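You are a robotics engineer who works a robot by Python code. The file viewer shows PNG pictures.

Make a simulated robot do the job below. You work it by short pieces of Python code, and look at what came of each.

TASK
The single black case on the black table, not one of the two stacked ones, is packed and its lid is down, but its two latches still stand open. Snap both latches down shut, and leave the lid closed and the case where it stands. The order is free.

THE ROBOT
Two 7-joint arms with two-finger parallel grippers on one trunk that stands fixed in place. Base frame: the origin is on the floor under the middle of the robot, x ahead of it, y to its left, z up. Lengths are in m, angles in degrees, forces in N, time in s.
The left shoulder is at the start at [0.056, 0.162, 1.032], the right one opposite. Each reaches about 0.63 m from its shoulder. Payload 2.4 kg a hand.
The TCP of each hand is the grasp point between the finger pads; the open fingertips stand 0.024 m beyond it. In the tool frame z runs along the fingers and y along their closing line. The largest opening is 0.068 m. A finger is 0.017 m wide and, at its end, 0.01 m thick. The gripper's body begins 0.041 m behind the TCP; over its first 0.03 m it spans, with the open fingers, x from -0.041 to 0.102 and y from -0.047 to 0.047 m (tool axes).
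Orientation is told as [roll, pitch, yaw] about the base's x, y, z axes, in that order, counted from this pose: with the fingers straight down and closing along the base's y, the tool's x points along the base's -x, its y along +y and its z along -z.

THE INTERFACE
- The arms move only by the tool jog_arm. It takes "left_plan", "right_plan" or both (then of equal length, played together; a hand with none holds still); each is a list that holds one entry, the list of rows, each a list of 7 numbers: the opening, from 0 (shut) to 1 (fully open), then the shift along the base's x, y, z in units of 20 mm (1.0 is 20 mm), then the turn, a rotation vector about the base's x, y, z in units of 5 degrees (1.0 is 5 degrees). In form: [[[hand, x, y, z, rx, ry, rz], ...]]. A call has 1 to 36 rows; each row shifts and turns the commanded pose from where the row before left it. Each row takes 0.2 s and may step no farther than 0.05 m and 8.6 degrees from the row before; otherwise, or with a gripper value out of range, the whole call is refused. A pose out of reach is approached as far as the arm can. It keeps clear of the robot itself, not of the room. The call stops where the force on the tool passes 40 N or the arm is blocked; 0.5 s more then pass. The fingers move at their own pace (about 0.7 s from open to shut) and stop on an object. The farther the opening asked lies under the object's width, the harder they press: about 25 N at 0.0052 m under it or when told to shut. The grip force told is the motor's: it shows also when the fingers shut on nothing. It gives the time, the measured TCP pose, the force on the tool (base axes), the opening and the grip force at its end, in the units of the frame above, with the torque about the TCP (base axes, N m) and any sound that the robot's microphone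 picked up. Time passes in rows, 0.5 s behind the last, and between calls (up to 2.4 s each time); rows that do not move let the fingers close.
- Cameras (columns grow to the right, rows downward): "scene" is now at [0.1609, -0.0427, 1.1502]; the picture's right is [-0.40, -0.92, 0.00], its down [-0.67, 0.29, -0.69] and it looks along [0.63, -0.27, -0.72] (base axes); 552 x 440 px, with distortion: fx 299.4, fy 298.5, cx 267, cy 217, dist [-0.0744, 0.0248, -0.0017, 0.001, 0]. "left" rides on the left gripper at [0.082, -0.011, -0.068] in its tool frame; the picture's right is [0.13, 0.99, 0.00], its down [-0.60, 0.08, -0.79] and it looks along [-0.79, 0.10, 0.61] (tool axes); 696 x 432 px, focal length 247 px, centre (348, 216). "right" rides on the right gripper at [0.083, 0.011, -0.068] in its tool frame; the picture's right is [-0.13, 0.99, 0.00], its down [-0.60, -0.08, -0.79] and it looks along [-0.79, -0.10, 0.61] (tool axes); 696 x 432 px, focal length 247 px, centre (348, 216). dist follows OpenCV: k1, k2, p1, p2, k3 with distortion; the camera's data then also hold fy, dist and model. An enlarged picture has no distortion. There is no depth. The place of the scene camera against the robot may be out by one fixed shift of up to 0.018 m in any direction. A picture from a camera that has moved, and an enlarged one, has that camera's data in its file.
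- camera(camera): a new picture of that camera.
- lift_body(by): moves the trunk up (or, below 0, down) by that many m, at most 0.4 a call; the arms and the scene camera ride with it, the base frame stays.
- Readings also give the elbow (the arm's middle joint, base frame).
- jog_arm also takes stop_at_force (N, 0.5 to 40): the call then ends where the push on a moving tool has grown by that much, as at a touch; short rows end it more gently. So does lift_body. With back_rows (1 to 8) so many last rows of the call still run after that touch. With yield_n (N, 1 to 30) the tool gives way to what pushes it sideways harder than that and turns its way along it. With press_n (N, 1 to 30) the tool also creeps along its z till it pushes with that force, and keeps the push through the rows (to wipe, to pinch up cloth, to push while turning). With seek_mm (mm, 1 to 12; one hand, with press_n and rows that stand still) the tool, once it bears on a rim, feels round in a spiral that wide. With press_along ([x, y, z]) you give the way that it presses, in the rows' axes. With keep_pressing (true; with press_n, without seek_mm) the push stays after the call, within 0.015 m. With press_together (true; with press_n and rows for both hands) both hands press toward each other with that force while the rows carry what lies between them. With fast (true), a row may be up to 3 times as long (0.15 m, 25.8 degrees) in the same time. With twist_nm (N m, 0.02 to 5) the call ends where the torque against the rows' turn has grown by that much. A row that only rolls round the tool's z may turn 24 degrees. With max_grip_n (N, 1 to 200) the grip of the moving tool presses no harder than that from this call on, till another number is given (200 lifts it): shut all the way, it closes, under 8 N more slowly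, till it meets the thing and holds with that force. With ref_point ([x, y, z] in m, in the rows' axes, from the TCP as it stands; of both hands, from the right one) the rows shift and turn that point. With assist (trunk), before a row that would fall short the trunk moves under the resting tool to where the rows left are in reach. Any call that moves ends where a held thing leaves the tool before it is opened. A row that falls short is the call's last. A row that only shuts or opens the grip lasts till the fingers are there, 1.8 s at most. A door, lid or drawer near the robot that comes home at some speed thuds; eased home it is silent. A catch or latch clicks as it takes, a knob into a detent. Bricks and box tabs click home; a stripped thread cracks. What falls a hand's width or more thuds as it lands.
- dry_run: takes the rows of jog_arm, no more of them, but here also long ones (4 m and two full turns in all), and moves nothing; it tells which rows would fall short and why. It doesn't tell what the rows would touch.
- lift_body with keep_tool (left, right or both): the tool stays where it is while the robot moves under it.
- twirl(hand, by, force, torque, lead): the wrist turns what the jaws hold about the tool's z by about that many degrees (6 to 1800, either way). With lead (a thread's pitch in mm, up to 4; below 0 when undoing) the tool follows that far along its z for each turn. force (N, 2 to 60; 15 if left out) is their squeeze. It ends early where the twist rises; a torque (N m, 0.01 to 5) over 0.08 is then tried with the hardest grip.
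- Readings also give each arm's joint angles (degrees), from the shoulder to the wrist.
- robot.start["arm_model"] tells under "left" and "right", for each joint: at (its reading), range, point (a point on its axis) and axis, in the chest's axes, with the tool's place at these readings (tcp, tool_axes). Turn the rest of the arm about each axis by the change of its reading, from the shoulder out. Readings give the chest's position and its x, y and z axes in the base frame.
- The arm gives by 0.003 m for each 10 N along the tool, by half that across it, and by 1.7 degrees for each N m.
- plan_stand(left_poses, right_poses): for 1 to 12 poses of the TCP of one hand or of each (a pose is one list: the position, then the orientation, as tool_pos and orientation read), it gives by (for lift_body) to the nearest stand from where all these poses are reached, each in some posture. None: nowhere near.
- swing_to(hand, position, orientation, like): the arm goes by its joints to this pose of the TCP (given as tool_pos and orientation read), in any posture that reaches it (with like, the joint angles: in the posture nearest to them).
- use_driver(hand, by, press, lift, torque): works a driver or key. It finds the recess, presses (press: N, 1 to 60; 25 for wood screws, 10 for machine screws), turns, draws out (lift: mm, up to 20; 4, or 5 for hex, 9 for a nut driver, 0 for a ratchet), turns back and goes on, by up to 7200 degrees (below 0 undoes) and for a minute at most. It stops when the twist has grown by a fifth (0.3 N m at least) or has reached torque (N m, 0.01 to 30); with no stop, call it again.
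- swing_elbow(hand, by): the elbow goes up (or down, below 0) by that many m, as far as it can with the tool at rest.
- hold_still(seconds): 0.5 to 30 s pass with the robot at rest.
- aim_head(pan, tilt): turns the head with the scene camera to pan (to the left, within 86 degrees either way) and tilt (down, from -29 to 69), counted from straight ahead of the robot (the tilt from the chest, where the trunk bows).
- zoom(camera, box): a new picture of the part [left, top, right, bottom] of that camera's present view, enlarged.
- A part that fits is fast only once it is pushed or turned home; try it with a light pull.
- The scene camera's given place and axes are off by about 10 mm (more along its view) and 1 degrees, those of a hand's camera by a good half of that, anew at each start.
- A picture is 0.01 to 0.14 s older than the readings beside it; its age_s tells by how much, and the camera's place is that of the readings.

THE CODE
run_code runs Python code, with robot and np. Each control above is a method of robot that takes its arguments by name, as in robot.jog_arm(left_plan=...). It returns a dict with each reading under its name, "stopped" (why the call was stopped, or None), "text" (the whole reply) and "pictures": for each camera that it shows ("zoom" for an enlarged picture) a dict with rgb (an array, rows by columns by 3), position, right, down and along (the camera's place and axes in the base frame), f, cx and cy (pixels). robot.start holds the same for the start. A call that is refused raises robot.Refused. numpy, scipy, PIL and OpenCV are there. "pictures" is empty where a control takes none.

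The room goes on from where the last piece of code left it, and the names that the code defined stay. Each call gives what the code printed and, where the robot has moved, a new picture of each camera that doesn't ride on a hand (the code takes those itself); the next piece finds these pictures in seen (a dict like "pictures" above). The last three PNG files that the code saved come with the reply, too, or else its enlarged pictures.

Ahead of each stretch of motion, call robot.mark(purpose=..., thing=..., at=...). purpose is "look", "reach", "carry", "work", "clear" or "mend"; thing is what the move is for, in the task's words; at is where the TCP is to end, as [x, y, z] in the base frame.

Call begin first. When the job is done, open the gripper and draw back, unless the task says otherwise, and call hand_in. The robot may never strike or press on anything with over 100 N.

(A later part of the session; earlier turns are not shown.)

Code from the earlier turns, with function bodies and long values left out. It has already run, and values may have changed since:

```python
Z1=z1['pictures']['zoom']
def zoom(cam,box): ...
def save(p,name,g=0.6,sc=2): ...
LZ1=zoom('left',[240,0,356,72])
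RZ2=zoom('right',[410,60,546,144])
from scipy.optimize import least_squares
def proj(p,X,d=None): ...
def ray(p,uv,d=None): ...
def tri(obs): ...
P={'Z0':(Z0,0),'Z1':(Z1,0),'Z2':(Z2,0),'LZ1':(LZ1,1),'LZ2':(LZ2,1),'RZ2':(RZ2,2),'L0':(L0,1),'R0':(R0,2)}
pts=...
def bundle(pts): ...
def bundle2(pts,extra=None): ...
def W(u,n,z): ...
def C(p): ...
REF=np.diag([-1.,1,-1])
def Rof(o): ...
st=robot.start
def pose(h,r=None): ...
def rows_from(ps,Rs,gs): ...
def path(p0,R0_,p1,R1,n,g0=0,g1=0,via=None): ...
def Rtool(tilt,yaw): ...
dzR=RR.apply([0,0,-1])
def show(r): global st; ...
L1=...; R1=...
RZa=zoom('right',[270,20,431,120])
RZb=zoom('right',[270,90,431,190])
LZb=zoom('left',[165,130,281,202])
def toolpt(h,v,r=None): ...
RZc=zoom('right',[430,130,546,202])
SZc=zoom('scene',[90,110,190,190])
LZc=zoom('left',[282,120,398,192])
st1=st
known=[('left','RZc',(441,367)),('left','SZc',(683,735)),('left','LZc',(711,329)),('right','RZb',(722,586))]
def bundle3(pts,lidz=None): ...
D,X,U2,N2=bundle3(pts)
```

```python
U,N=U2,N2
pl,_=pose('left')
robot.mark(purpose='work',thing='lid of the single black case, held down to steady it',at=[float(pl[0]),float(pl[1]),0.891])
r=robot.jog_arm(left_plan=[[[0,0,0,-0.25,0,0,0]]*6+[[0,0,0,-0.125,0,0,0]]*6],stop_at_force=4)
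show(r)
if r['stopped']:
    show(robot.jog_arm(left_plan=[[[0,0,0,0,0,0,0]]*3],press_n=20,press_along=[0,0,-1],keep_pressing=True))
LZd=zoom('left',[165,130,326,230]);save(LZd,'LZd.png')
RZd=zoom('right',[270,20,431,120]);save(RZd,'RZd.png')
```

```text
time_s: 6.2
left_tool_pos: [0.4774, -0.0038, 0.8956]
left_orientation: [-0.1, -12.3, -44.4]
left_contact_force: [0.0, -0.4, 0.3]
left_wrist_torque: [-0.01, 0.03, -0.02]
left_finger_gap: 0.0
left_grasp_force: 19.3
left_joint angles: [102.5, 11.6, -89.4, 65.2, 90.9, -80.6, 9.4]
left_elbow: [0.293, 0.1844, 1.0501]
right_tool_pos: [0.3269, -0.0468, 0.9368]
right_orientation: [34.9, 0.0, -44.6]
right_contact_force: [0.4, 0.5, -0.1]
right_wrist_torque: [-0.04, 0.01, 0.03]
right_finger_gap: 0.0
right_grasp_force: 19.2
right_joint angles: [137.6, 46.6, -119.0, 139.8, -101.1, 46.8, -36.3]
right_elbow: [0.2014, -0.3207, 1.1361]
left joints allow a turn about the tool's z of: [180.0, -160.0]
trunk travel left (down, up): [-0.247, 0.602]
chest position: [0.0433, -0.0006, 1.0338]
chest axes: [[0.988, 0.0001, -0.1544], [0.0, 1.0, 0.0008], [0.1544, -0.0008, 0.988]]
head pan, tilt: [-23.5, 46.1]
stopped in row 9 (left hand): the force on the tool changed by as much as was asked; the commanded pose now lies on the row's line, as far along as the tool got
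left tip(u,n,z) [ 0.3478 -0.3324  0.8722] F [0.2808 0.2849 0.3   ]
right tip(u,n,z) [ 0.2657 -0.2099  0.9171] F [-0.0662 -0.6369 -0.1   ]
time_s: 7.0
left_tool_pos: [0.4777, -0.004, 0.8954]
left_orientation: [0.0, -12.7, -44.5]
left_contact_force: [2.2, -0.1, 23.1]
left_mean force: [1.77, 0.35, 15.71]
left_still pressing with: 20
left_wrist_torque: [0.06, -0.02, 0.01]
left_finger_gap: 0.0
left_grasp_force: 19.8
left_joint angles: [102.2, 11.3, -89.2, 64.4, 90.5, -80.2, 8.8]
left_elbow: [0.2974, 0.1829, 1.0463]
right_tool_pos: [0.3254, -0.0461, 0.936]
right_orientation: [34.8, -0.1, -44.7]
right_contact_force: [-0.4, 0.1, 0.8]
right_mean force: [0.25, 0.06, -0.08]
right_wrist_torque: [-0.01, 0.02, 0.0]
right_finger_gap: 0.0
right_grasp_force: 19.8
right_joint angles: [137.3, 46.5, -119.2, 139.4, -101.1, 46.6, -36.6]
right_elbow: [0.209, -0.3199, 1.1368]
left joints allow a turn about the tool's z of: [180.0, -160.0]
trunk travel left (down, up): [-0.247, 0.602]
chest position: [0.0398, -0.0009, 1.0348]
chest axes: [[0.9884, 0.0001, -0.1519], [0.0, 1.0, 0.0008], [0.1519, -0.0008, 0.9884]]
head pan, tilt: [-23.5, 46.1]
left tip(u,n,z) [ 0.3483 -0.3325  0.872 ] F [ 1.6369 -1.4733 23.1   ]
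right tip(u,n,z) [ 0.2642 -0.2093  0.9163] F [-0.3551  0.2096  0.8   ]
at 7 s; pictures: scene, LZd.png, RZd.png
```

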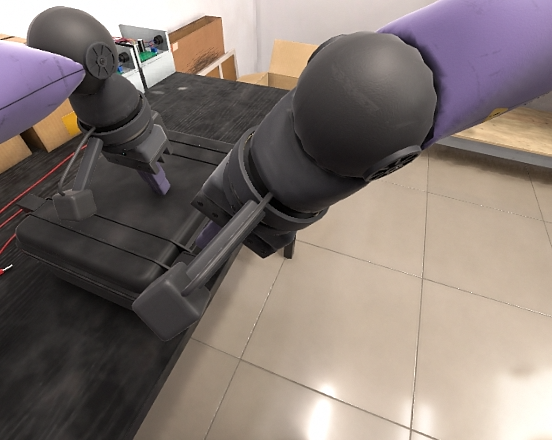

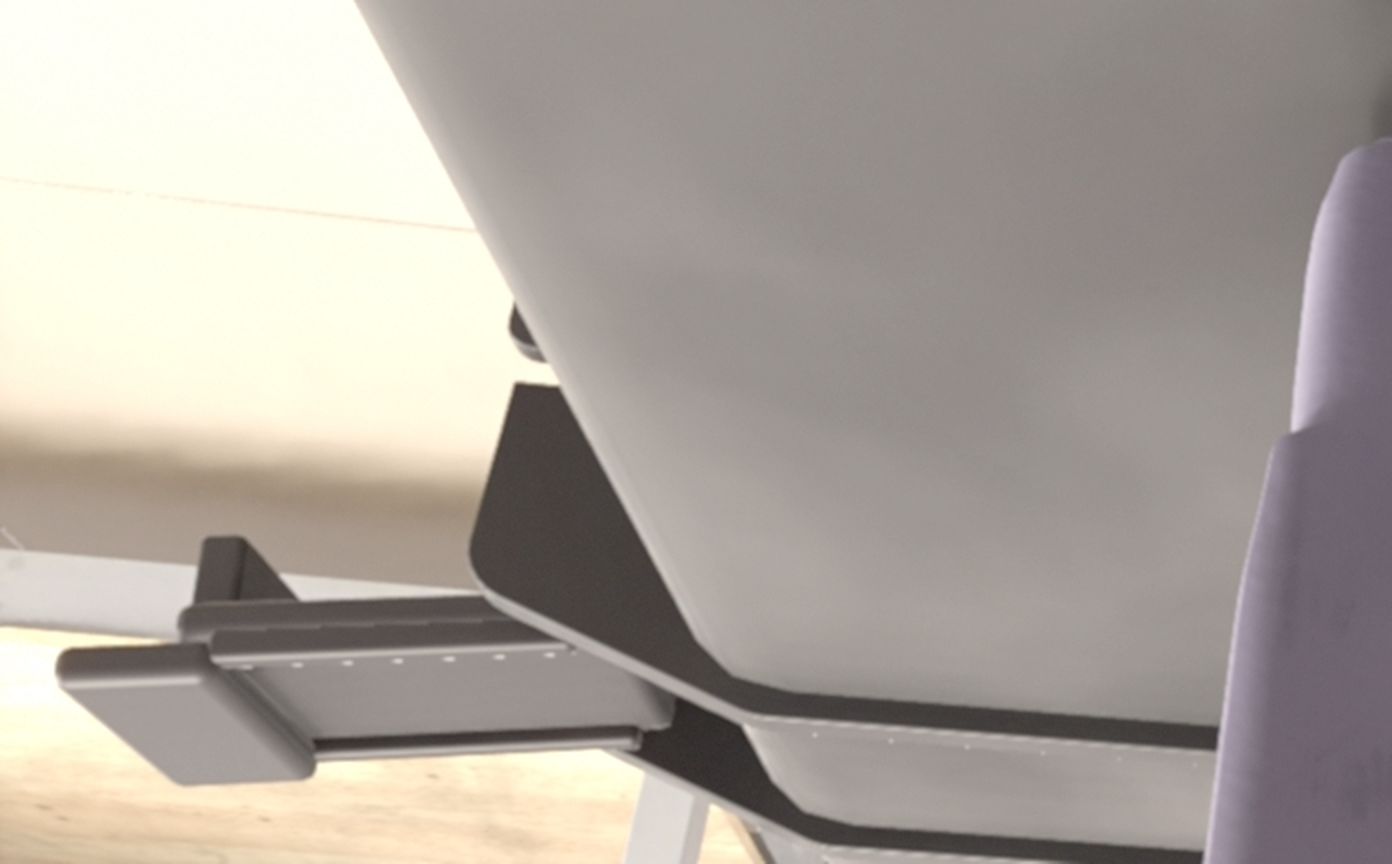

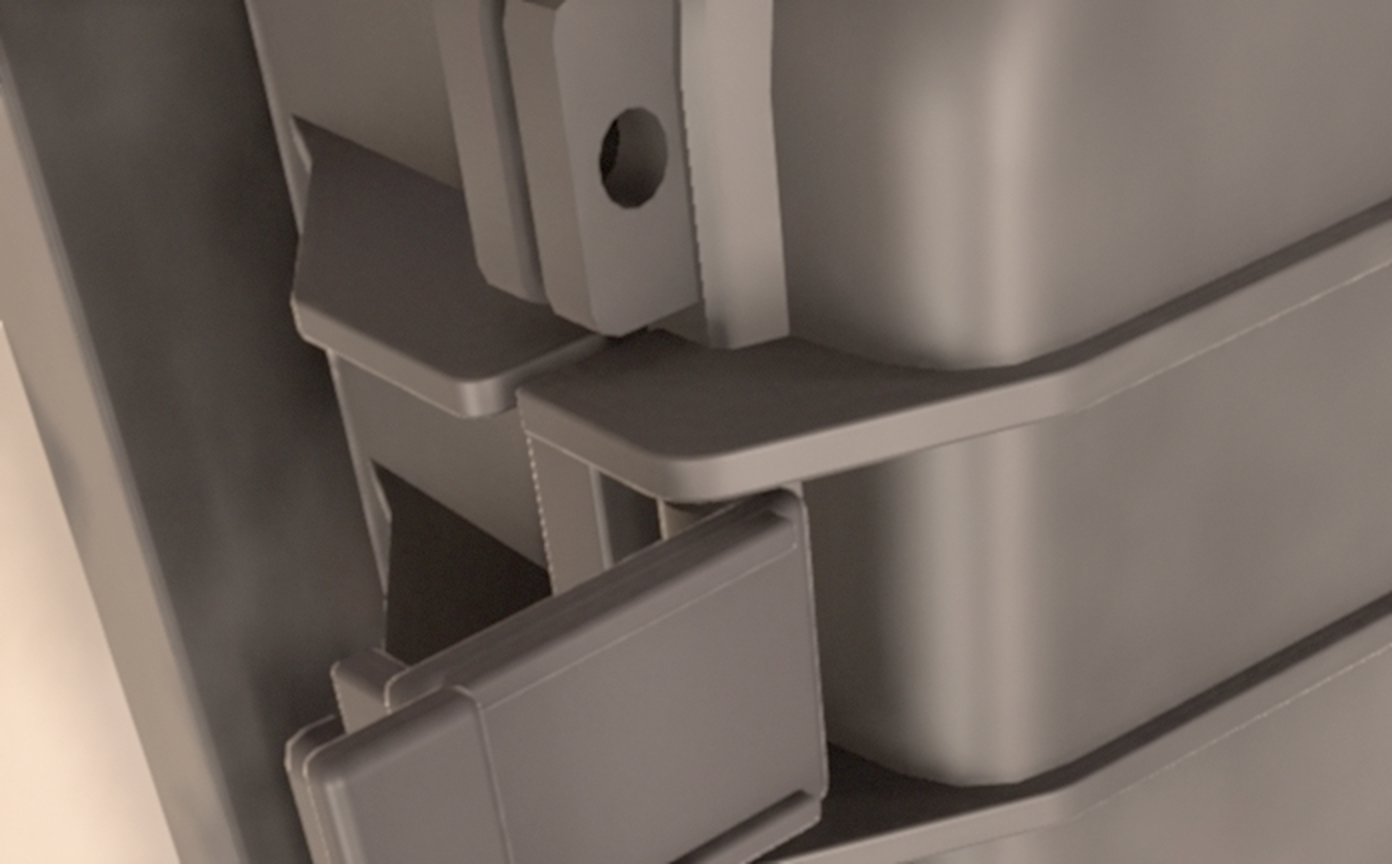

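```python
D,X,U,N=bundle3(pts,lidz=0.8705)
def onu(p,uv,ci,u):
    c,v=ray(p,np.array(uv)/2,D[ci]);return C(c+v*(u-c@U)/(v@U))
u1=(X['1railF']+X['1railN'])@U/2;u2=(X['2railF']+X['2railN'])@U/2
print(u1,u2)
print('pin2',onu(RZ2,(772,542),2,u2-0.013),'pin1',onu(LZ1,(790,138),1,u1-0.013))
for nm,uv,du in[('tip top',(210,540),-.012),('tip bot',(212,503),-.012),('plate end bot',(368,455),-.012),('plate bot',(770,450),-.012),('hook',(420,372),-.011),('rail top',(860,522),-.011),('rail top2',(420,528),-.011),('rib bot',(803,177),-.017),('rib corner',(745,385),-.017)]:
    print(nm,onu(LZb,uv,1,u2+du))
for nm,uv,du in[('lid rib bot',(514,387),-.017),('brib low',(287,295),-.017),('brib top',(455,376),-.017)]:
    print(nm,onu(RZa,uv,2,u1+du))
# finger outline in the case frame, from the nominal tip
tip1=C(toolpt('right',[0,0,.024],st1))
for uv in[(510,800),(515,700),(535,632),(580,602),(640,591),(722,586),(820,575),(865,580),(900,603),(925,680),(945,820)]:
    print(uv,onu(RZb,uv,2,tip1[0]-0.007)-tip1)
```

```text
[[-0.0183  0.0134 -0.0035  0.0238 -0.0008  0.0035]
 [ 0.0051  0.0036  0.0001  0.0123 -0.0018  0.0069]
 [-0.0037  0.0008  0.004  -0.0084 -0.0001 -0.0065]] 40.43373167265605 -44.49227452457882 0.2099031893404148 [0.0074 0.0241] [0.0007 0.0006 0.0008]
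2tipN [ 0.4331 -0.215   0.871 ] [[0.3, -1.3], [-0.6, 0.7], [0.8, 2.5], [-1.0, -2.1]]
2tipF [ 0.4551 -0.2149  0.8712] [[0.2, 0.3], [-0.3, 1.3], [0.2, 1.6], [-0.5, -1.9]]
2padN [ 0.4327 -0.2267  0.87  ] [[-0.3, -1.0], [-0.8, 0.7], [0.4, -0.3], [0.3, -1.0]]
2padF [ 0.4549 -0.2268  0.87  ] [[0.9, -0.2], [-0.2, -0.3], [0.7, 0.8], [0.0, -0.3]]
2railN [ 0.4345 -0.2556  0.8634] [[0.3, 0.2], [1.1, -0.4], [-0.4, 1.1]]
2railF [ 0.4552 -0.2556  0.8636] [[-0.3, -0.0], [1.1, -2.0], [-2.2, 2.2], [-1.5, -1.0]]
2kinkN [ 0.4291 -0.2739  0.8711] [[-1.4, 1.2], [1.3, -0.4], [-0.5, -2.1], [0.6, 1.6]]
2post [ 0.4024 -0.2529  0.8234] [[1.0, 0.4], [0.6, 0.8], [-0.1, -0.6]]
2bribN [ 0.4288 -0.2463  0.8354] [[-1.2, 2.6], [1.7, -0.9], [-1.7, -0.1], [-0.6, 2.4]]
2bribNlow [ 0.4285 -0.2452  0.8093] [[-0.0, -1.2], [0.6, 0.3], [-1.3, -0.7]]
2bribFlow [ 0.4595 -0.2452  0.8093] [[-0.9, -1.6], [0.2, 0.1], [-0.8, -1.7]]
1railF [ 0.278  -0.2547  0.8633] [[-0.2, -0.5], [0.7, 0.1], [-0.4, 0.2]]
1railN [ 0.2565 -0.2549  0.8633] [[-0.3, -0.8], [1.9, -0.3], [0.4, 1.1]]
1padF [ 0.2783 -0.2257  0.8664] [[0.7, 0.6], [-2.8, 0.6], [1.3, -2.8]]
1kinkF [ 0.2833 -0.2745  0.8705] [[0.2, 0.3], [-1.0, -0.6], [0.8, 0.5]]
1kinkN [ 0.2518 -0.2746  0.8703] [[-1.8, 0.4], [-1.8, -0.6], [0.4, 0.2]]
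1post [ 0.3091 -0.2529  0.8233] [[1.1, 2.2], [-0.9, 1.7], [3.2, 0.7]]
wiretip [ 0.2102 -0.5646  0.7503] [[0.2, -0.1], [0.7, 0.0]]
backkink1F [ 0.2842 -0.4715  0.8694] [[0.3, -0.6], [-1.1, -0.8], [3.4, 1.0]]
1tipN [ 0.2563 -0.2139  0.8671] [[-0.1, -1.5], [-0.9, -0.6]]
1tipF [ 0.2781 -0.2138  0.8671] [[0.1, 0.8], [0.7, 0.3]]
RZc [-0.8012 -3.367 ]
SZc [ 1.8751 -0.5394]
LZc [3.365  0.5944]
RZb [-0.8475  2.0948]
0.26723101139140487 0.4448104145812606
pin2 [ 0.4318 -0.2555  0.8534] pin1 [ 0.2542 -0.2543  0.8591]
tip top [ 0.4328 -0.2148  0.8711]
tip bot [ 0.4328 -0.214   0.8682]
plate end bot [ 0.4328 -0.2226  0.8632]
plate bot [ 0.4328 -0.248   0.8595]
hook [ 0.4338 -0.2234  0.8554]
rail top [ 0.4338 -0.2548  0.8639]
rail top2 [ 0.4338 -0.2268  0.8679]
rib bot [ 0.4278 -0.2473  0.8397]
rib corner [ 0.4278 -0.2474  0.8577]
lid rib bot [ 0.2502 -0.2479  0.8391]
brib low [ 0.2502 -0.246   0.8061]
brib top [ 0.2502 -0.2461  0.8333]
(510, 800) [-0.007   0.0166  0.0051]
(515, 700) [-0.007   0.0125 -0.001 ]
(535, 632) [-0.007   0.0088 -0.0047]
(580, 602) [-0.007   0.0057 -0.0051]
(640, 591) [-0.007   0.0028 -0.0035]
(722, 586) [-0.007  -0.0006 -0.0007]
(820, 575) [-0.007  -0.0049  0.0023]
(865, 580) [-0.007  -0.0063  0.0043]
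(900, 603) [-0.007  -0.0065  0.007 ]
(925, 680) [-0.007  -0.0037  0.0125]
(945, 820) [-0.007   0.0018  0.0207]
at 7 s; pictures: none, as the robot has not moved
```

```python
Hn,Hz=-0.2545,0.858
outl=np.array([[.0088,-.0047],[.0057,-.0051],[0,-.001],[-.0049,.0023],[-.0063,.0043],[-.0065,.007]])
def tipat(u,phi):
    a=np.radians(phi);d=np.array([np.sin(a),-np.cos(a)]);m=np.array([np.cos(a),np.sin(a)])
    q=np.array([Hn,Hz])+(0.039-0.011*phi/98)*d+(0.008-(outl@m).min())*m
    return W(u,*q)
def tipnow(): return toolpt('right',[0,0,.024])
def rows_pts(ps,g=0): return [[g]+[float(v) for v in (b-a)/0.02]+[0,0,0] for a,b in zip(ps[:-1],ps[1:])]
t0=tipnow();a0=tipat(u1,100)
ps=[t0+(a0-t0)*s for s in(0,.25,.55,.8,1)]+[tipat(u1,f) for f in(90,80,70,60,50,40,30,22)]
print(np.array([C(p) for p in ps]))
rows=rows_pts(ps);t=robot.dry_run(right_plan=[rows])['text'];print(t)
if 'every row' in t:
    robot.mark(purpose='work',thing='near latch of the single black case',at=[float(v) for v in tipat(u1,0)-0.024*dzR])
    show(robot.jog_arm(right_plan=[rows]))
    R2=zoom('right',[250,70,475,210]);save(R2,'R2.png')
```

```text
[[ 0.2645 -0.2089  0.9163]
 [ 0.2652 -0.214   0.9064]
 [ 0.266  -0.2203  0.8946]
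 [ 0.2667 -0.2255  0.8847]
 [ 0.2672 -0.2296  0.8768]
 [ 0.2672 -0.2256  0.8711]
 [ 0.2672 -0.2228  0.8646]
 [ 0.2672 -0.2215  0.8575]
 [ 0.2672 -0.2218  0.8502]
 [ 0.2672 -0.2229  0.8437]
 [ 0.2672 -0.2244  0.8382]
 [ 0.2672 -0.2269  0.8328]
 [ 0.2672 -0.2295  0.8287]]
every row is in reach
time_s: 9.7
left_tool_pos: [0.4777, -0.004, 0.8954]
left_orientation: [-0.1, -12.6, -44.5]
left_contact_force: [0.9, 0.2, 19.5]
left_still pressing with: 20
left_wrist_torque: [0.02, 0.01, 0.03]
left_finger_gap: 0.0
left_grasp_force: 19.8
left_joint angles: [102.0, 11.2, -89.2, 64.3, 90.5, -80.2, 8.8]
left_elbow: [0.295, 0.1818, 1.0477]
right_tool_pos: [0.3422, -0.0329, 0.85]
right_orientation: [34.9, 0.0, -44.7]
right_contact_force: [0.6, 0.8, -0.3]
right_wrist_torque: [0.0, 0.04, 0.03]
right_finger_gap: 0.0
right_grasp_force: 19.8
right_joint angles: [117.0, 40.0, -123.5, 133.6, -129.7, 44.6, -23.8]
right_elbow: [0.248, -0.3014, 1.0827]
right joints allow a turn about the tool's z of: [260.0, -180.0]
trunk travel left (down, up): [-0.247, 0.602]
chest position: [0.0413, -0.0012, 1.0351]
chest axes: [[0.9884, 0.0001, -0.1517], [0.0, 1.0, 0.0007], [0.1517, -0.0007, 0.9884]]
head pan, tilt: [-23.5, 46.1]
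left tip(u,n,z) [ 0.3488 -0.3319  0.872 ] F [ 0.5018 -0.7734 19.5   ]
right tip(u,n,z) [ 0.2672 -0.2301  0.8303] F [-0.1326 -0.9912 -0.3   ]
at 10 s; pictures: scene, R2.png
```

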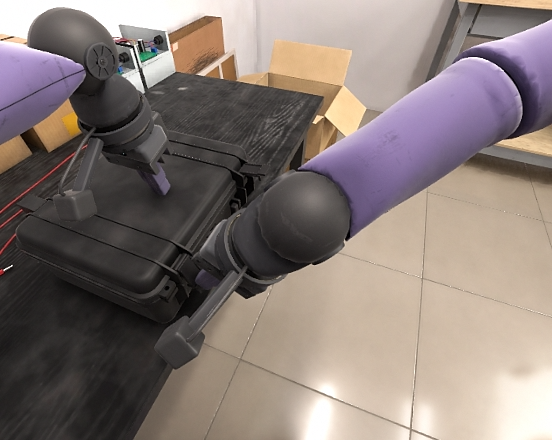

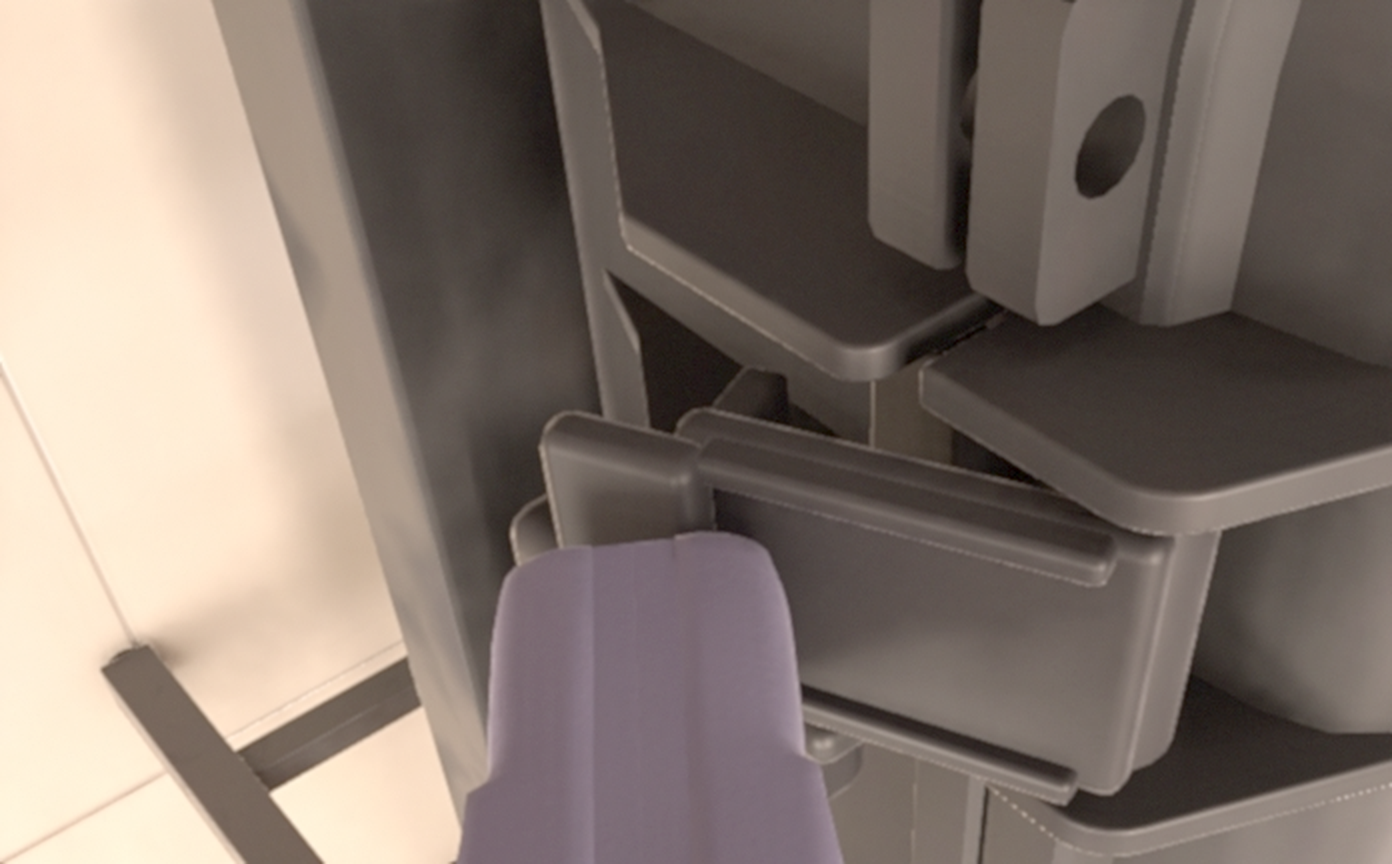

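```python
for nm,uv,du in[('pad end',(545,445),-.011),('pad start',(695,475),-.011),('rail top',(1105,570),-.0107),('rail top F',(1068,795),.0107),('brib low',(625,225),-.0165),('brib top',(850,352),-.0165),('lid rib corner',(1165,500),-.0165),('finger corner',(745,537),-.007)]:
    print(nm,onu(R2,uv,2,u1+du))
print(C(tri([ray(R2,np.array((1105,570))/2,D[2]),ray(R2,np.array((1105,570))/2,D[2]),ray(Z1,np.array((268,462))/2,D[0])])))
for a,b in[((626,232),(290,312)),((855,362),(462,392)),((1175,515),(680,475))]:
    print(C(tri([ray(R2,np.array(a)/2,D[2]),ray(RZa,np.array(b)/2,D[2])])))
print([C(tipat(u1,f)) for f in(15,8,0,-5)])
save(zoom('scene',[150,225,250,305]),'S2.png')
```

```text
pad end [ 0.2562 -0.2293  0.8224]
pad start [ 0.2562 -0.235   0.833 ]
rail top [ 0.2565 -0.2476  0.8588]
rail top F [ 0.2779 -0.2476  0.8587]
brib low [ 0.2507 -0.2458  0.8107]
brib top [ 0.2507 -0.2464  0.8361]
lid rib corner [ 0.2507 -0.2491  0.8611]
finger corner [ 0.2602 -0.2362  0.8367]
[ 0.2632 -0.2566  0.8534]
[ 0.2476 -0.2417  0.8168]
[ 0.2487 -0.2434  0.8398]
[ 0.2492 -0.2463  0.8637]
[array([ 0.2672, -0.2323,  0.8253]), array([ 0.2672, -0.2357,  0.8222]), array([ 0.2672, -0.24  ,  0.819 ]), array([ 0.2672, -0.2429,  0.8173])]
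at 10 s; pictures: S2.png
```

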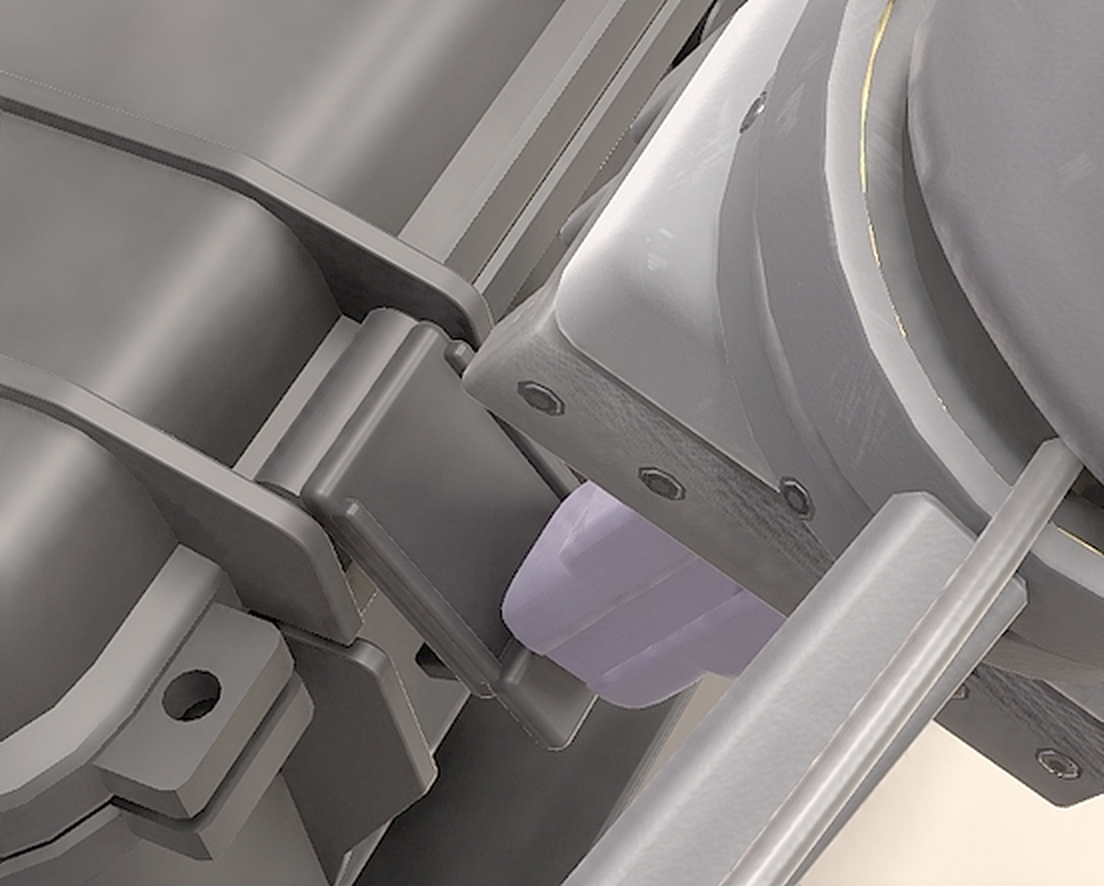

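```python
ps=[tipnow()]+[W(u1,n,z) for n,z in[(-.2325,.8262),(-.2355,.823),(-.238,.821),(-.24,.82),(-.242,.8195),(-.244,.819),(-.2455,.819),(-.247,.819)]]
show(robot.jog_arm(right_plan=[rows_pts(ps)],stop_at_force=25))
R3=zoom('right',[250,70,475,210]);save(R3,'R3.png')
save(zoom('scene',[150,225,250,305]),'S3.png')
```

```text
time_s: 11.7
left_tool_pos: [0.4797, -0.0021, 0.8958]
left_orientation: [0.3, -12.7, -44.5]
left_contact_force: [6.2, 3.5, 21.7]
left_still pressing with: 20
left_wrist_torque: [0.18, -0.12, -0.07]
left_finger_gap: 0.0
left_grasp_force: 20.2
left_joint angles: [101.9, 11.3, -89.3, 63.4, 90.3, -80.0, 7.9]
left_elbow: [0.294, 0.1785, 1.0452]
right_tool_pos: [0.3495, -0.024, 0.8391]
right_orientation: [34.5, 0.1, -44.8]
right_contact_force: [-12.6, -12.8, 7.4]
right_wrist_torque: [-0.04, 0.09, -0.09]
right_finger_gap: 0.0
right_grasp_force: 19.2
right_joint angles: [114.1, 36.4, -122.6, 129.4, -130.2, 44.2, -23.4]
right_elbow: [0.2602, -0.2884, 1.0722]
right joints allow a turn about the tool's z of: [280.0, -180.0]
trunk travel left (down, up): [-0.247, 0.602]
chest position: [0.0387, -0.003, 1.0361]
chest axes: [[0.9888, 0.0002, -0.1492], [0.0002, 1.0, 0.0025], [0.1492, -0.0025, 0.9888]]
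head pan, tilt: [-23.5, 46.1]
heard: click
left tip(u,n,z) [ 0.3489 -0.3348  0.8724] F [ 1.9699 -6.8417 21.7   ]
right tip(u,n,z) [ 0.2662 -0.2414  0.8193] F [-0.0177 17.9611  7.4   ]
at 12 s; pictures: scene, R3.png, S3.png
```

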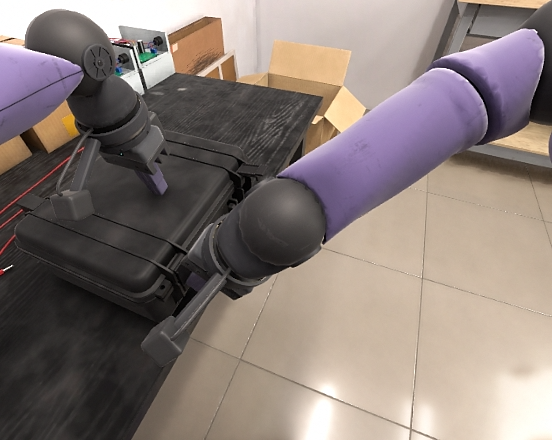

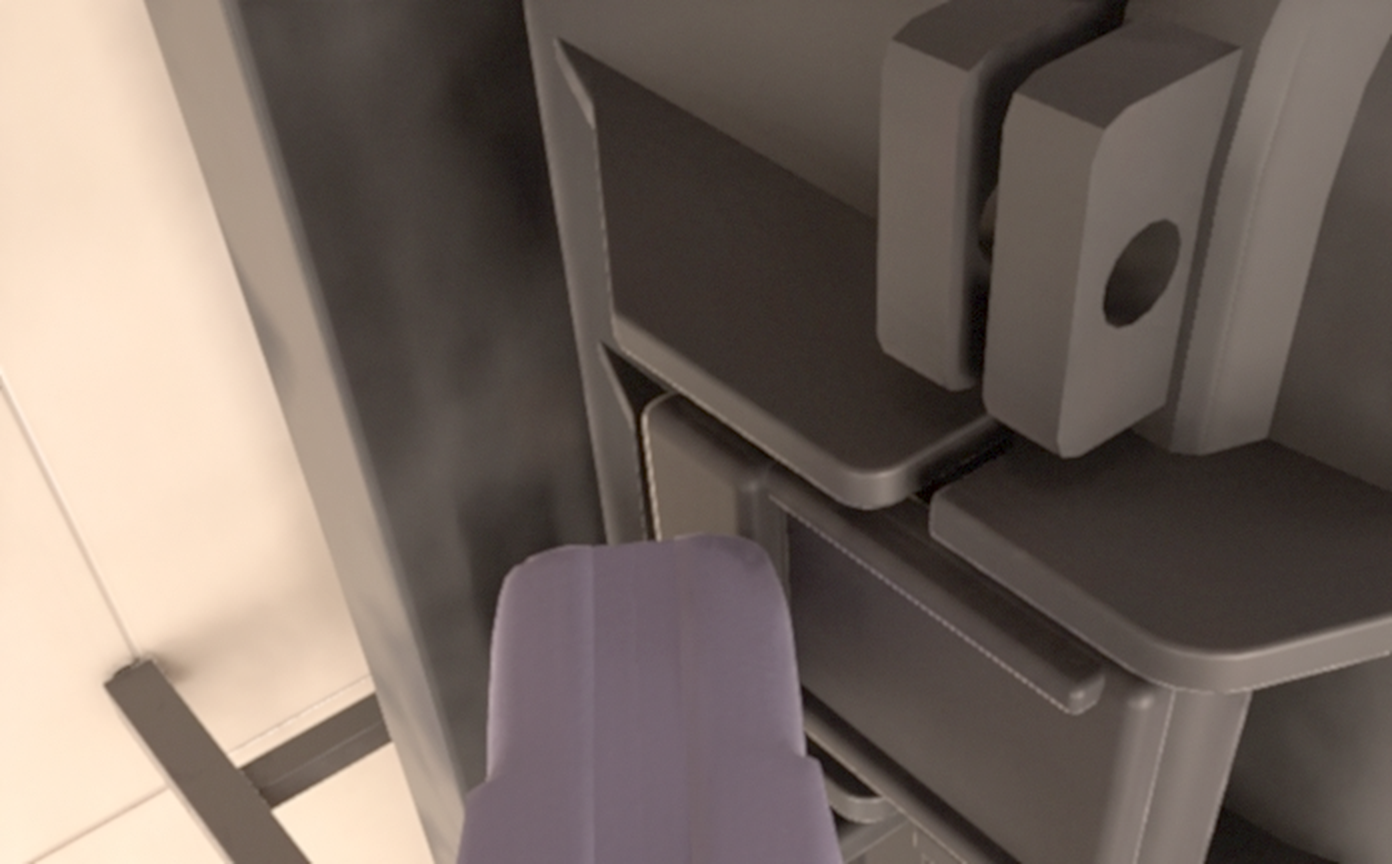

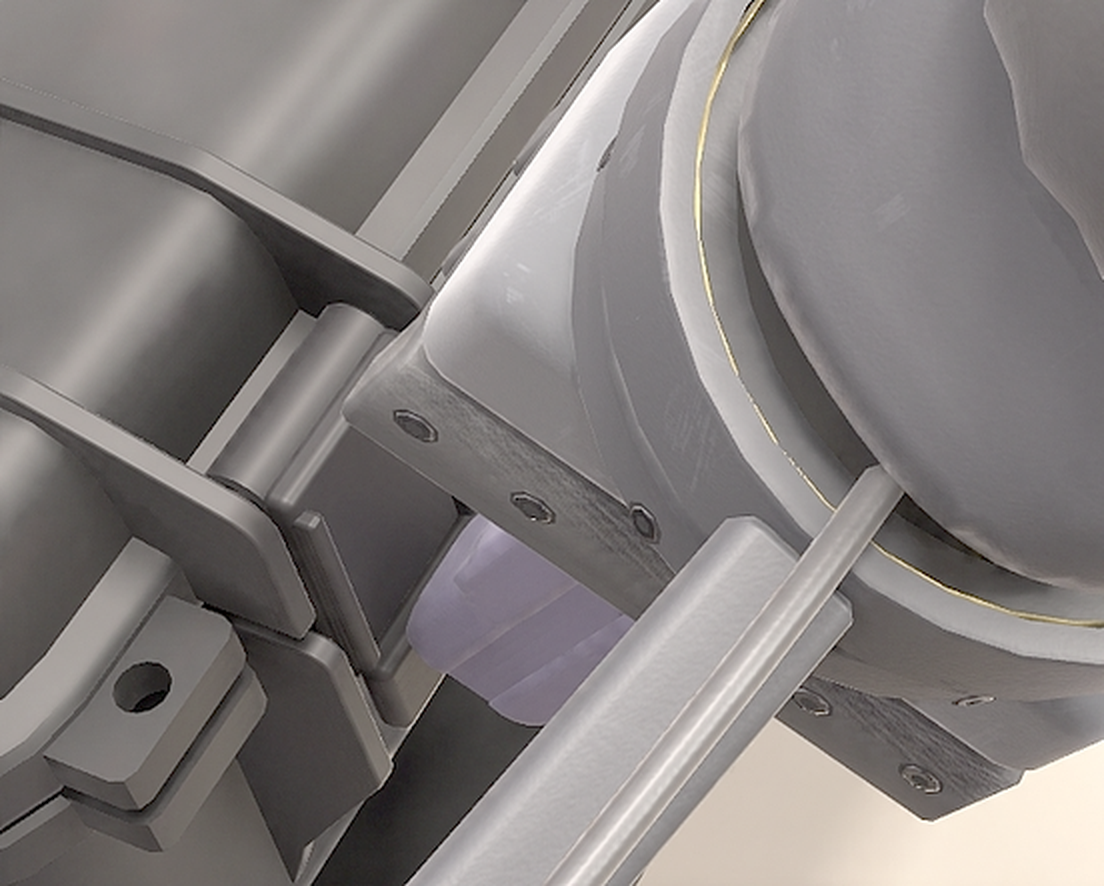

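```python
b0=W(u1,-.247,.819);b1=W(u1,-.19,.84);b2=W(.33,-.205,.915);b3=W(u2,-.221,.894)
tt=np.linspace(0,1,11);ss=.5*tt+.5*(3*tt**2-2*tt**3)
ps=[(1-s)**3*b0+3*s*(1-s)**2*b1+3*s*s*(1-s)*b2+s**3*b3 for s in ss]
print(np.array([C(p) for p in ps]))
rows=rows_pts(ps);t=robot.dry_run(right_plan=[rows])['text'];print(t)
if 'every row' in t:
    robot.mark(purpose='reach',thing='far latch of the single black case',at=[float(v) for v in b3-0.024*dzR])
    show(robot.jog_arm(right_plan=[rows]))
    R4=zoom('right',[250,50,475,190]);save(R4,'R4.png')
    L4=zoom('left',[145,150,306,250]);save(L4,'L4.png')
    S4=zoom('scene',[150,225,250,305]);save(S4,'S4.png')
```

```text
[[ 0.2672 -0.247   0.819 ]
 [ 0.268  -0.2369  0.8237]
 [ 0.2715 -0.2257  0.8318]
 [ 0.2796 -0.216   0.8435]
 [ 0.2933 -0.2095  0.8576]
 [ 0.313  -0.2066  0.8722]
 [ 0.3379 -0.2072  0.8849]
 [ 0.3665 -0.21    0.8937]
 [ 0.3961 -0.214   0.8974]
 [ 0.4234 -0.218   0.8969]
 [ 0.4448 -0.221   0.894 ]]
every row is in reach
time_s: 14.1
left_tool_pos: [0.4799, -0.0021, 0.8958]
left_orientation: [0.1, -12.5, -44.5]
left_contact_force: [2.2, 2.1, 18.4]
left_still pressing with: 20
left_wrist_torque: [0.07, -0.01, -0.01]
left_finger_gap: 0.0
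left_grasp_force: 20.2
left_joint angles: [102.3, 11.4, -89.1, 64.3, 90.5, -80.5, 8.6]
left_elbow: [0.296, 0.184, 1.0466]
right_tool_pos: [0.4629, -0.1641, 0.9131]
right_orientation: [34.9, 0.2, -44.6]
right_contact_force: [-0.8, 0.7, -0.4]
right_wrist_torque: [-0.02, 0.0, -0.03]
right_finger_gap: 0.0
right_grasp_force: 19.3
right_joint angles: [121.5, 55.5, -116.9, 97.4, -72.3, 46.2, -100.2]
right_elbow: [0.2033, -0.347, 1.0825]
right joints allow a turn about the tool's z of: [280.0, -70.0]
trunk travel left (down, up): [-0.247, 0.602]
chest position: [0.0406, -0.0007, 1.0339]
chest axes: [[0.9882, 0.0001, -0.1532], [0.0, 1.0, 0.0008], [0.1532, -0.0008, 0.9882]]
head pan, tilt: [-23.5, 46.1]
left tip(u,n,z) [ 0.349  -0.3349  0.8724] F [ 0.0977 -3.0398 18.4   ]
right tip(u,n,z) [ 0.4452 -0.2211  0.8934] F [-1.0612  0.0613 -0.4   ]
at 14 s; pictures: scene, R4.png, L4.png, S4.png
```

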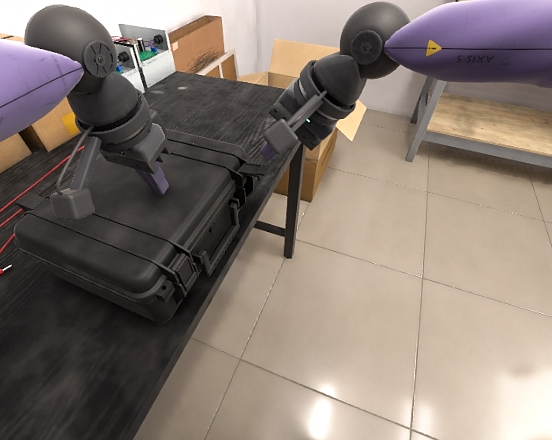

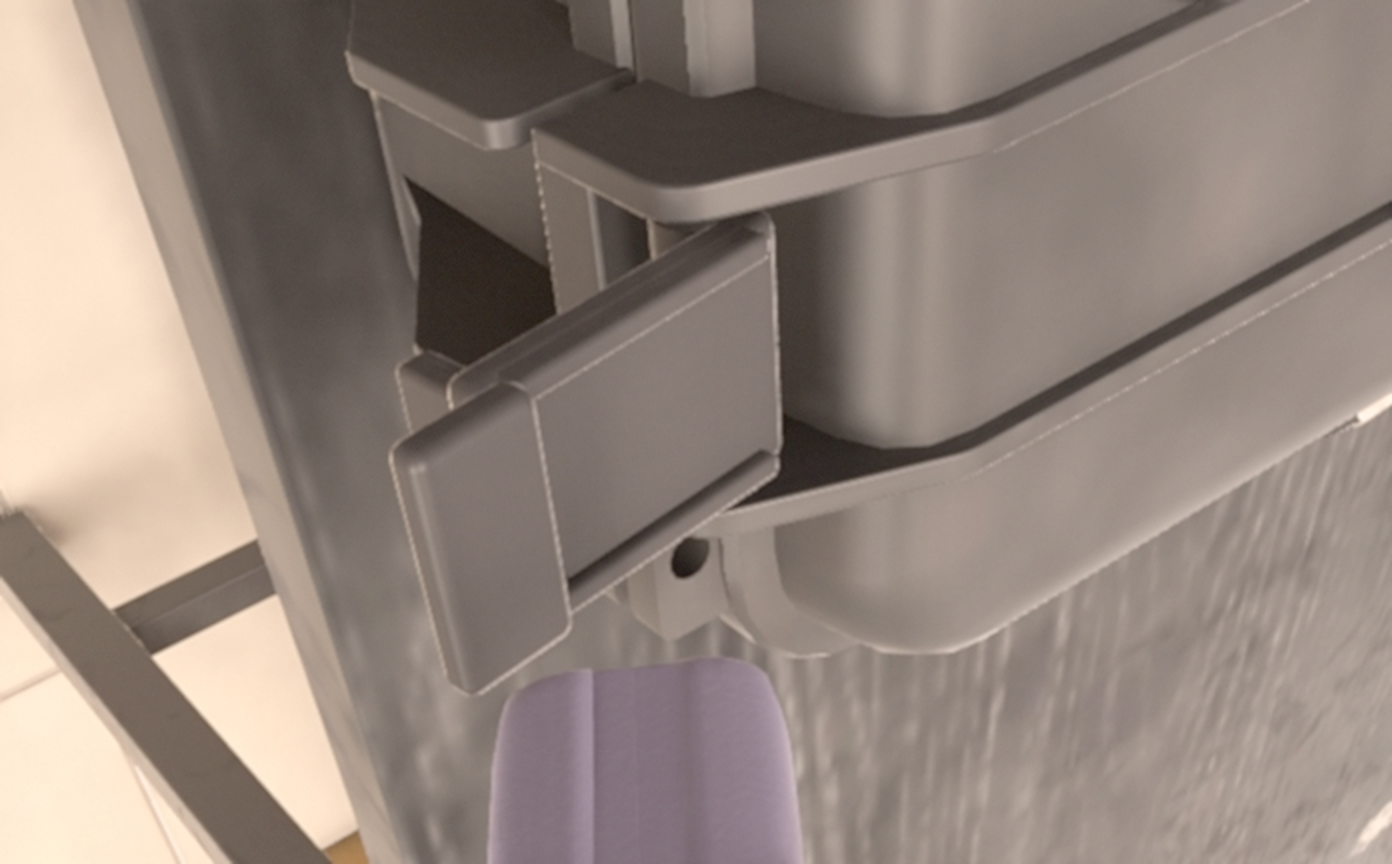

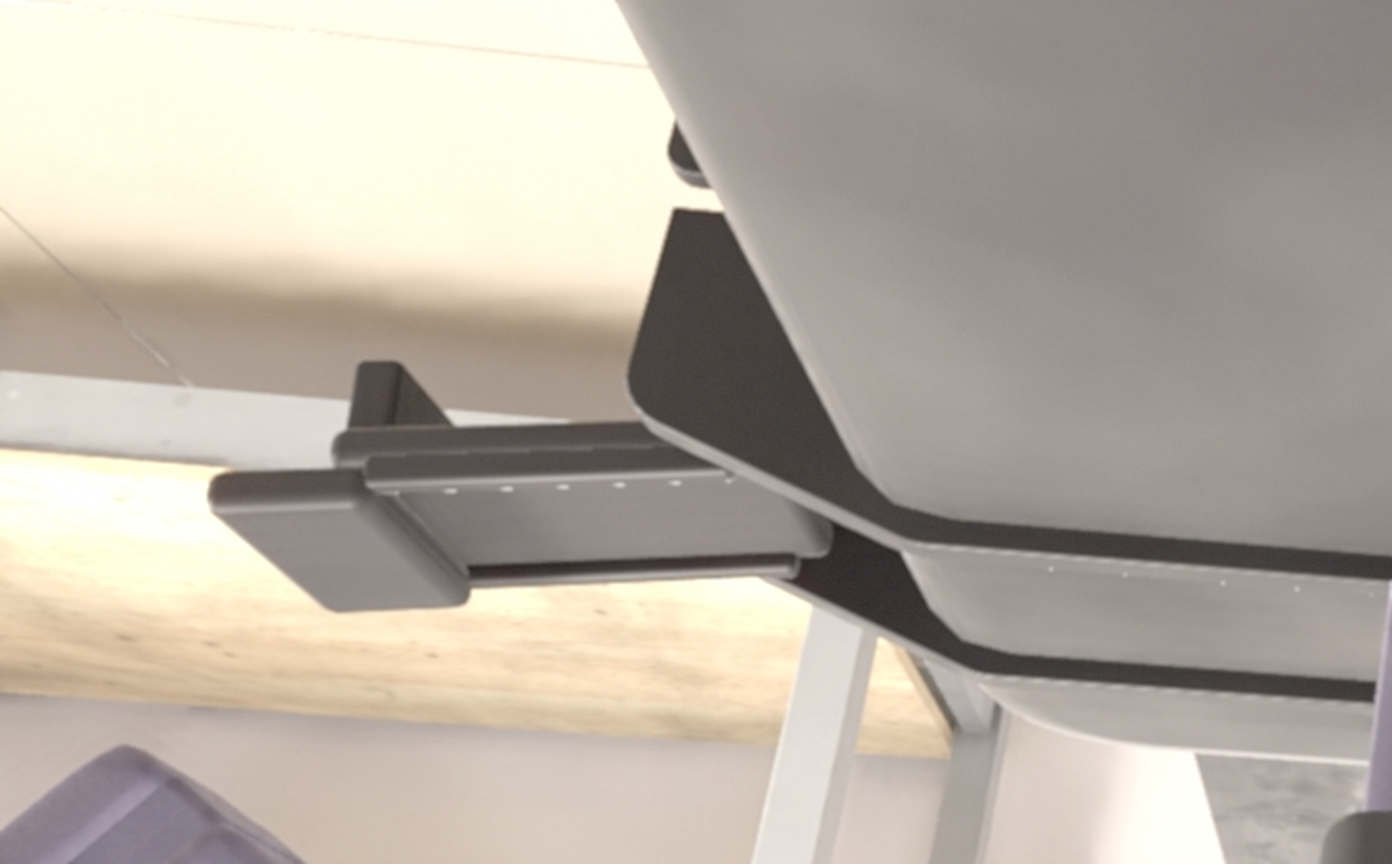

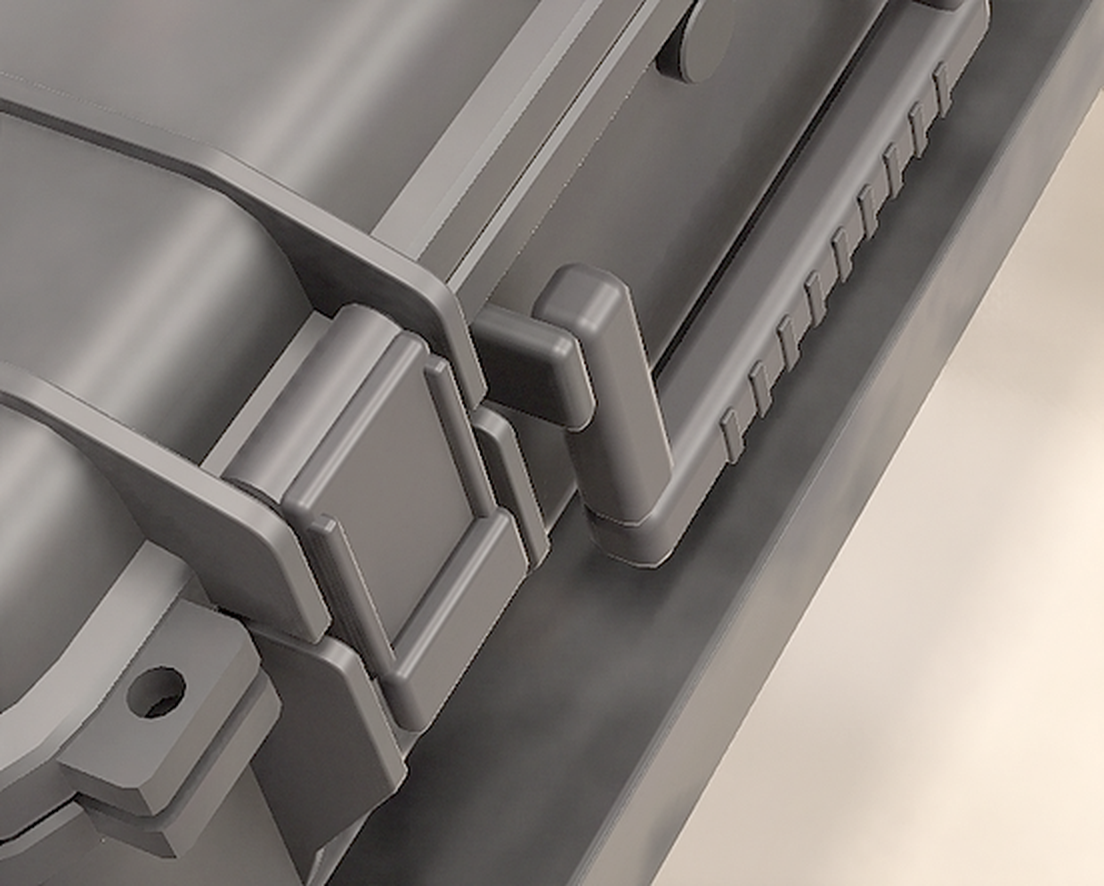

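```python
for nm,a,b in[('2tipN',(412,470),(218,508)),('2tipF',(470,690),(335,608)),('2padN',(531,400),(360,505)),('2padF',(567,630),(464,602)),('2railF',(775,468),(795,572)),('2kinkN',(985,135),(908,540))]:
    q=C(tri([ray(R4,np.array(a)/2,D[2]),ray(L4,np.array(b)/2,D[1])]))
    c,v=ray(R4,np.array(a)/2,D[2]);q2=C(c+v*(X[nm][2]+0.001-c[2])/v[2])
    print(nm,q,q-C(X[nm]),q2-C(X[nm]))
```

```text
2tipN [ 0.4294 -0.2159  0.8731] [-0.0038 -0.0009  0.002 ] [-0.0046 -0.0002  0.001 ]
2tipF [ 0.4506 -0.216   0.8732] [-0.0044 -0.0011  0.002 ] [-0.0055 -0.0002  0.001 ]
2padN [ 0.4291 -0.2274  0.872 ] [-0.0036 -0.0007  0.002 ] [-0.0043 -0.      0.001 ]
2padF [ 0.4512 -0.227   0.8715] [-0.0036 -0.0002  0.0015] [-0.0048  0.0008  0.001 ]
2railF [ 0.4517 -0.2561  0.8653] [-0.0034 -0.0005  0.0017] [-0.0047  0.0008  0.001 ]
2kinkN [ 0.4257 -0.2741  0.8725] [-0.0034 -0.0002  0.0014] [-0.0044  0.0011  0.001 ]
at 14 s; pictures: none, as the robot has not moved
```

```python
u2=0.442;Hn=-0.255
t0=tipnow();a0=tipat(u2,100)
ps=[t0+(a0-t0)*s for s in(0,.5,1)]+[tipat(u2,f) for f in(90,80,70,60,50,40,30,22)]
rows=rows_pts(ps);t=robot.dry_run(right_plan=[rows])['text'];print(t)
if 'every row' in t:
    robot.mark(purpose='work',thing='far latch of the single black case',at=[float(v) for v in tipat(u2,0)-0.024*dzR])
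    show(robot.jog_arm(right_plan=[rows]))
    if not st['stopped'] and np.linalg.norm(st['right_contact_force'])<6:
        ps=[tipnow()]+[W(u2,n-0.0005,z) for n,z in[(-.2325,.8255),(-.2355,.8225),(-.238,.8208),(-.24,.82),(-.242,.8195),(-.244,.819),(-.2455,.819),(-.247,.819)]]
        show(robot.jog_arm(right_plan=[rows_pts(ps)],stop_at_force=25))
    R5=zoom('right',[250,70,475,210]);save(R5,'R5.png')
    S5=zoom('scene',[200,140,300,220]);save(S5,'S5.png')
```

```text
every row is in reach
time_s: 16.5
left_tool_pos: [0.4798, -0.0021, 0.8958]
left_orientation: [0.1, -12.5, -44.5]
left_contact_force: [0.9, 1.8, 19.0]
left_still pressing with: 20
left_wrist_torque: [0.12, 0.01, 0.0]
left_finger_gap: 0.0
left_grasp_force: 19.5
left_joint angles: [102.3, 11.4, -89.1, 64.3, 90.5, -80.5, 8.6]
left_elbow: [0.296, 0.184, 1.0466]
right_tool_pos: [0.4679, -0.1541, 0.8479]
right_orientation: [34.8, 0.0, -44.8]
right_contact_force: [0.2, -0.4, 0.3]
right_wrist_torque: [-0.03, 0.01, 0.03]
right_finger_gap: 0.0
right_grasp_force: 19.2
right_joint angles: [111.5, 52.1, -119.2, 95.5, -78.7, 35.8, -98.2]
right_elbow: [0.2197, -0.3379, 1.0581]
right joints allow a turn about the tool's z of: [280.0, -70.0]
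trunk travel left (down, up): [-0.247, 0.602]
chest position: [0.0407, -0.0006, 1.0339]
chest axes: [[0.9882, 0.0001, -0.1532], [0.0, 1.0, 0.0007], [0.1532, -0.0007, 0.9882]]
head pan, tilt: [-23.5, 46.1]
left tip(u,n,z) [ 0.3489 -0.3348  0.8724] F [-0.6195 -1.9148 19.    ]
right tip(u,n,z) [ 0.4418 -0.2317  0.8282] F [0.423  0.1452 0.3   ]
time_s: 18.4
left_tool_pos: [0.4799, -0.0021, 0.8957]
left_orientation: [0.4, -12.3, -44.9]
left_contact_force: [4.6, 7.3, 21.6]
left_still pressing with: 20
left_wrist_torque: [0.23, -0.11, 0.03]
left_finger_gap: 0.0
left_grasp_force: 19.8
left_joint angles: [101.8, 11.0, -89.2, 63.0, 90.4, -80.4, 7.4]
left_elbow: [0.2985, 0.1828, 1.0469]
right_tool_pos: [0.4757, -0.1492, 0.8387]
right_orientation: [34.5, 0.0, -44.6]
right_contact_force: [-11.4, -11.6, 5.9]
right_wrist_torque: [-0.09, 0.03, -0.01]
right_finger_gap: 0.0
right_grasp_force: 19.9
right_joint angles: [109.8, 48.3, -120.0, 91.5, -77.2, 34.2, -99.0]
right_elbow: [0.2319, -0.325, 1.0545]
right joints allow a turn about the tool's z of: [290.0, -70.0]
trunk travel left (down, up): [-0.247, 0.602]
chest position: [0.0378, -0.0025, 1.0358]
chest axes: [[0.9888, -0.0003, -0.1493], [0.0007, 1.0, 0.0021], [0.1493, -0.0021, 0.9888]]
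head pan, tilt: [-23.5, 46.1]
heard: click
left tip(u,n,z) [ 0.3489 -0.335   0.8723] F [-1.8345 -8.4312 21.6   ]
right tip(u,n,z) [ 0.4439 -0.2405  0.8189] F [-0.0027 16.2641  5.9   ]
at 18 s; pictures: scene, R5.png, S5.png
```

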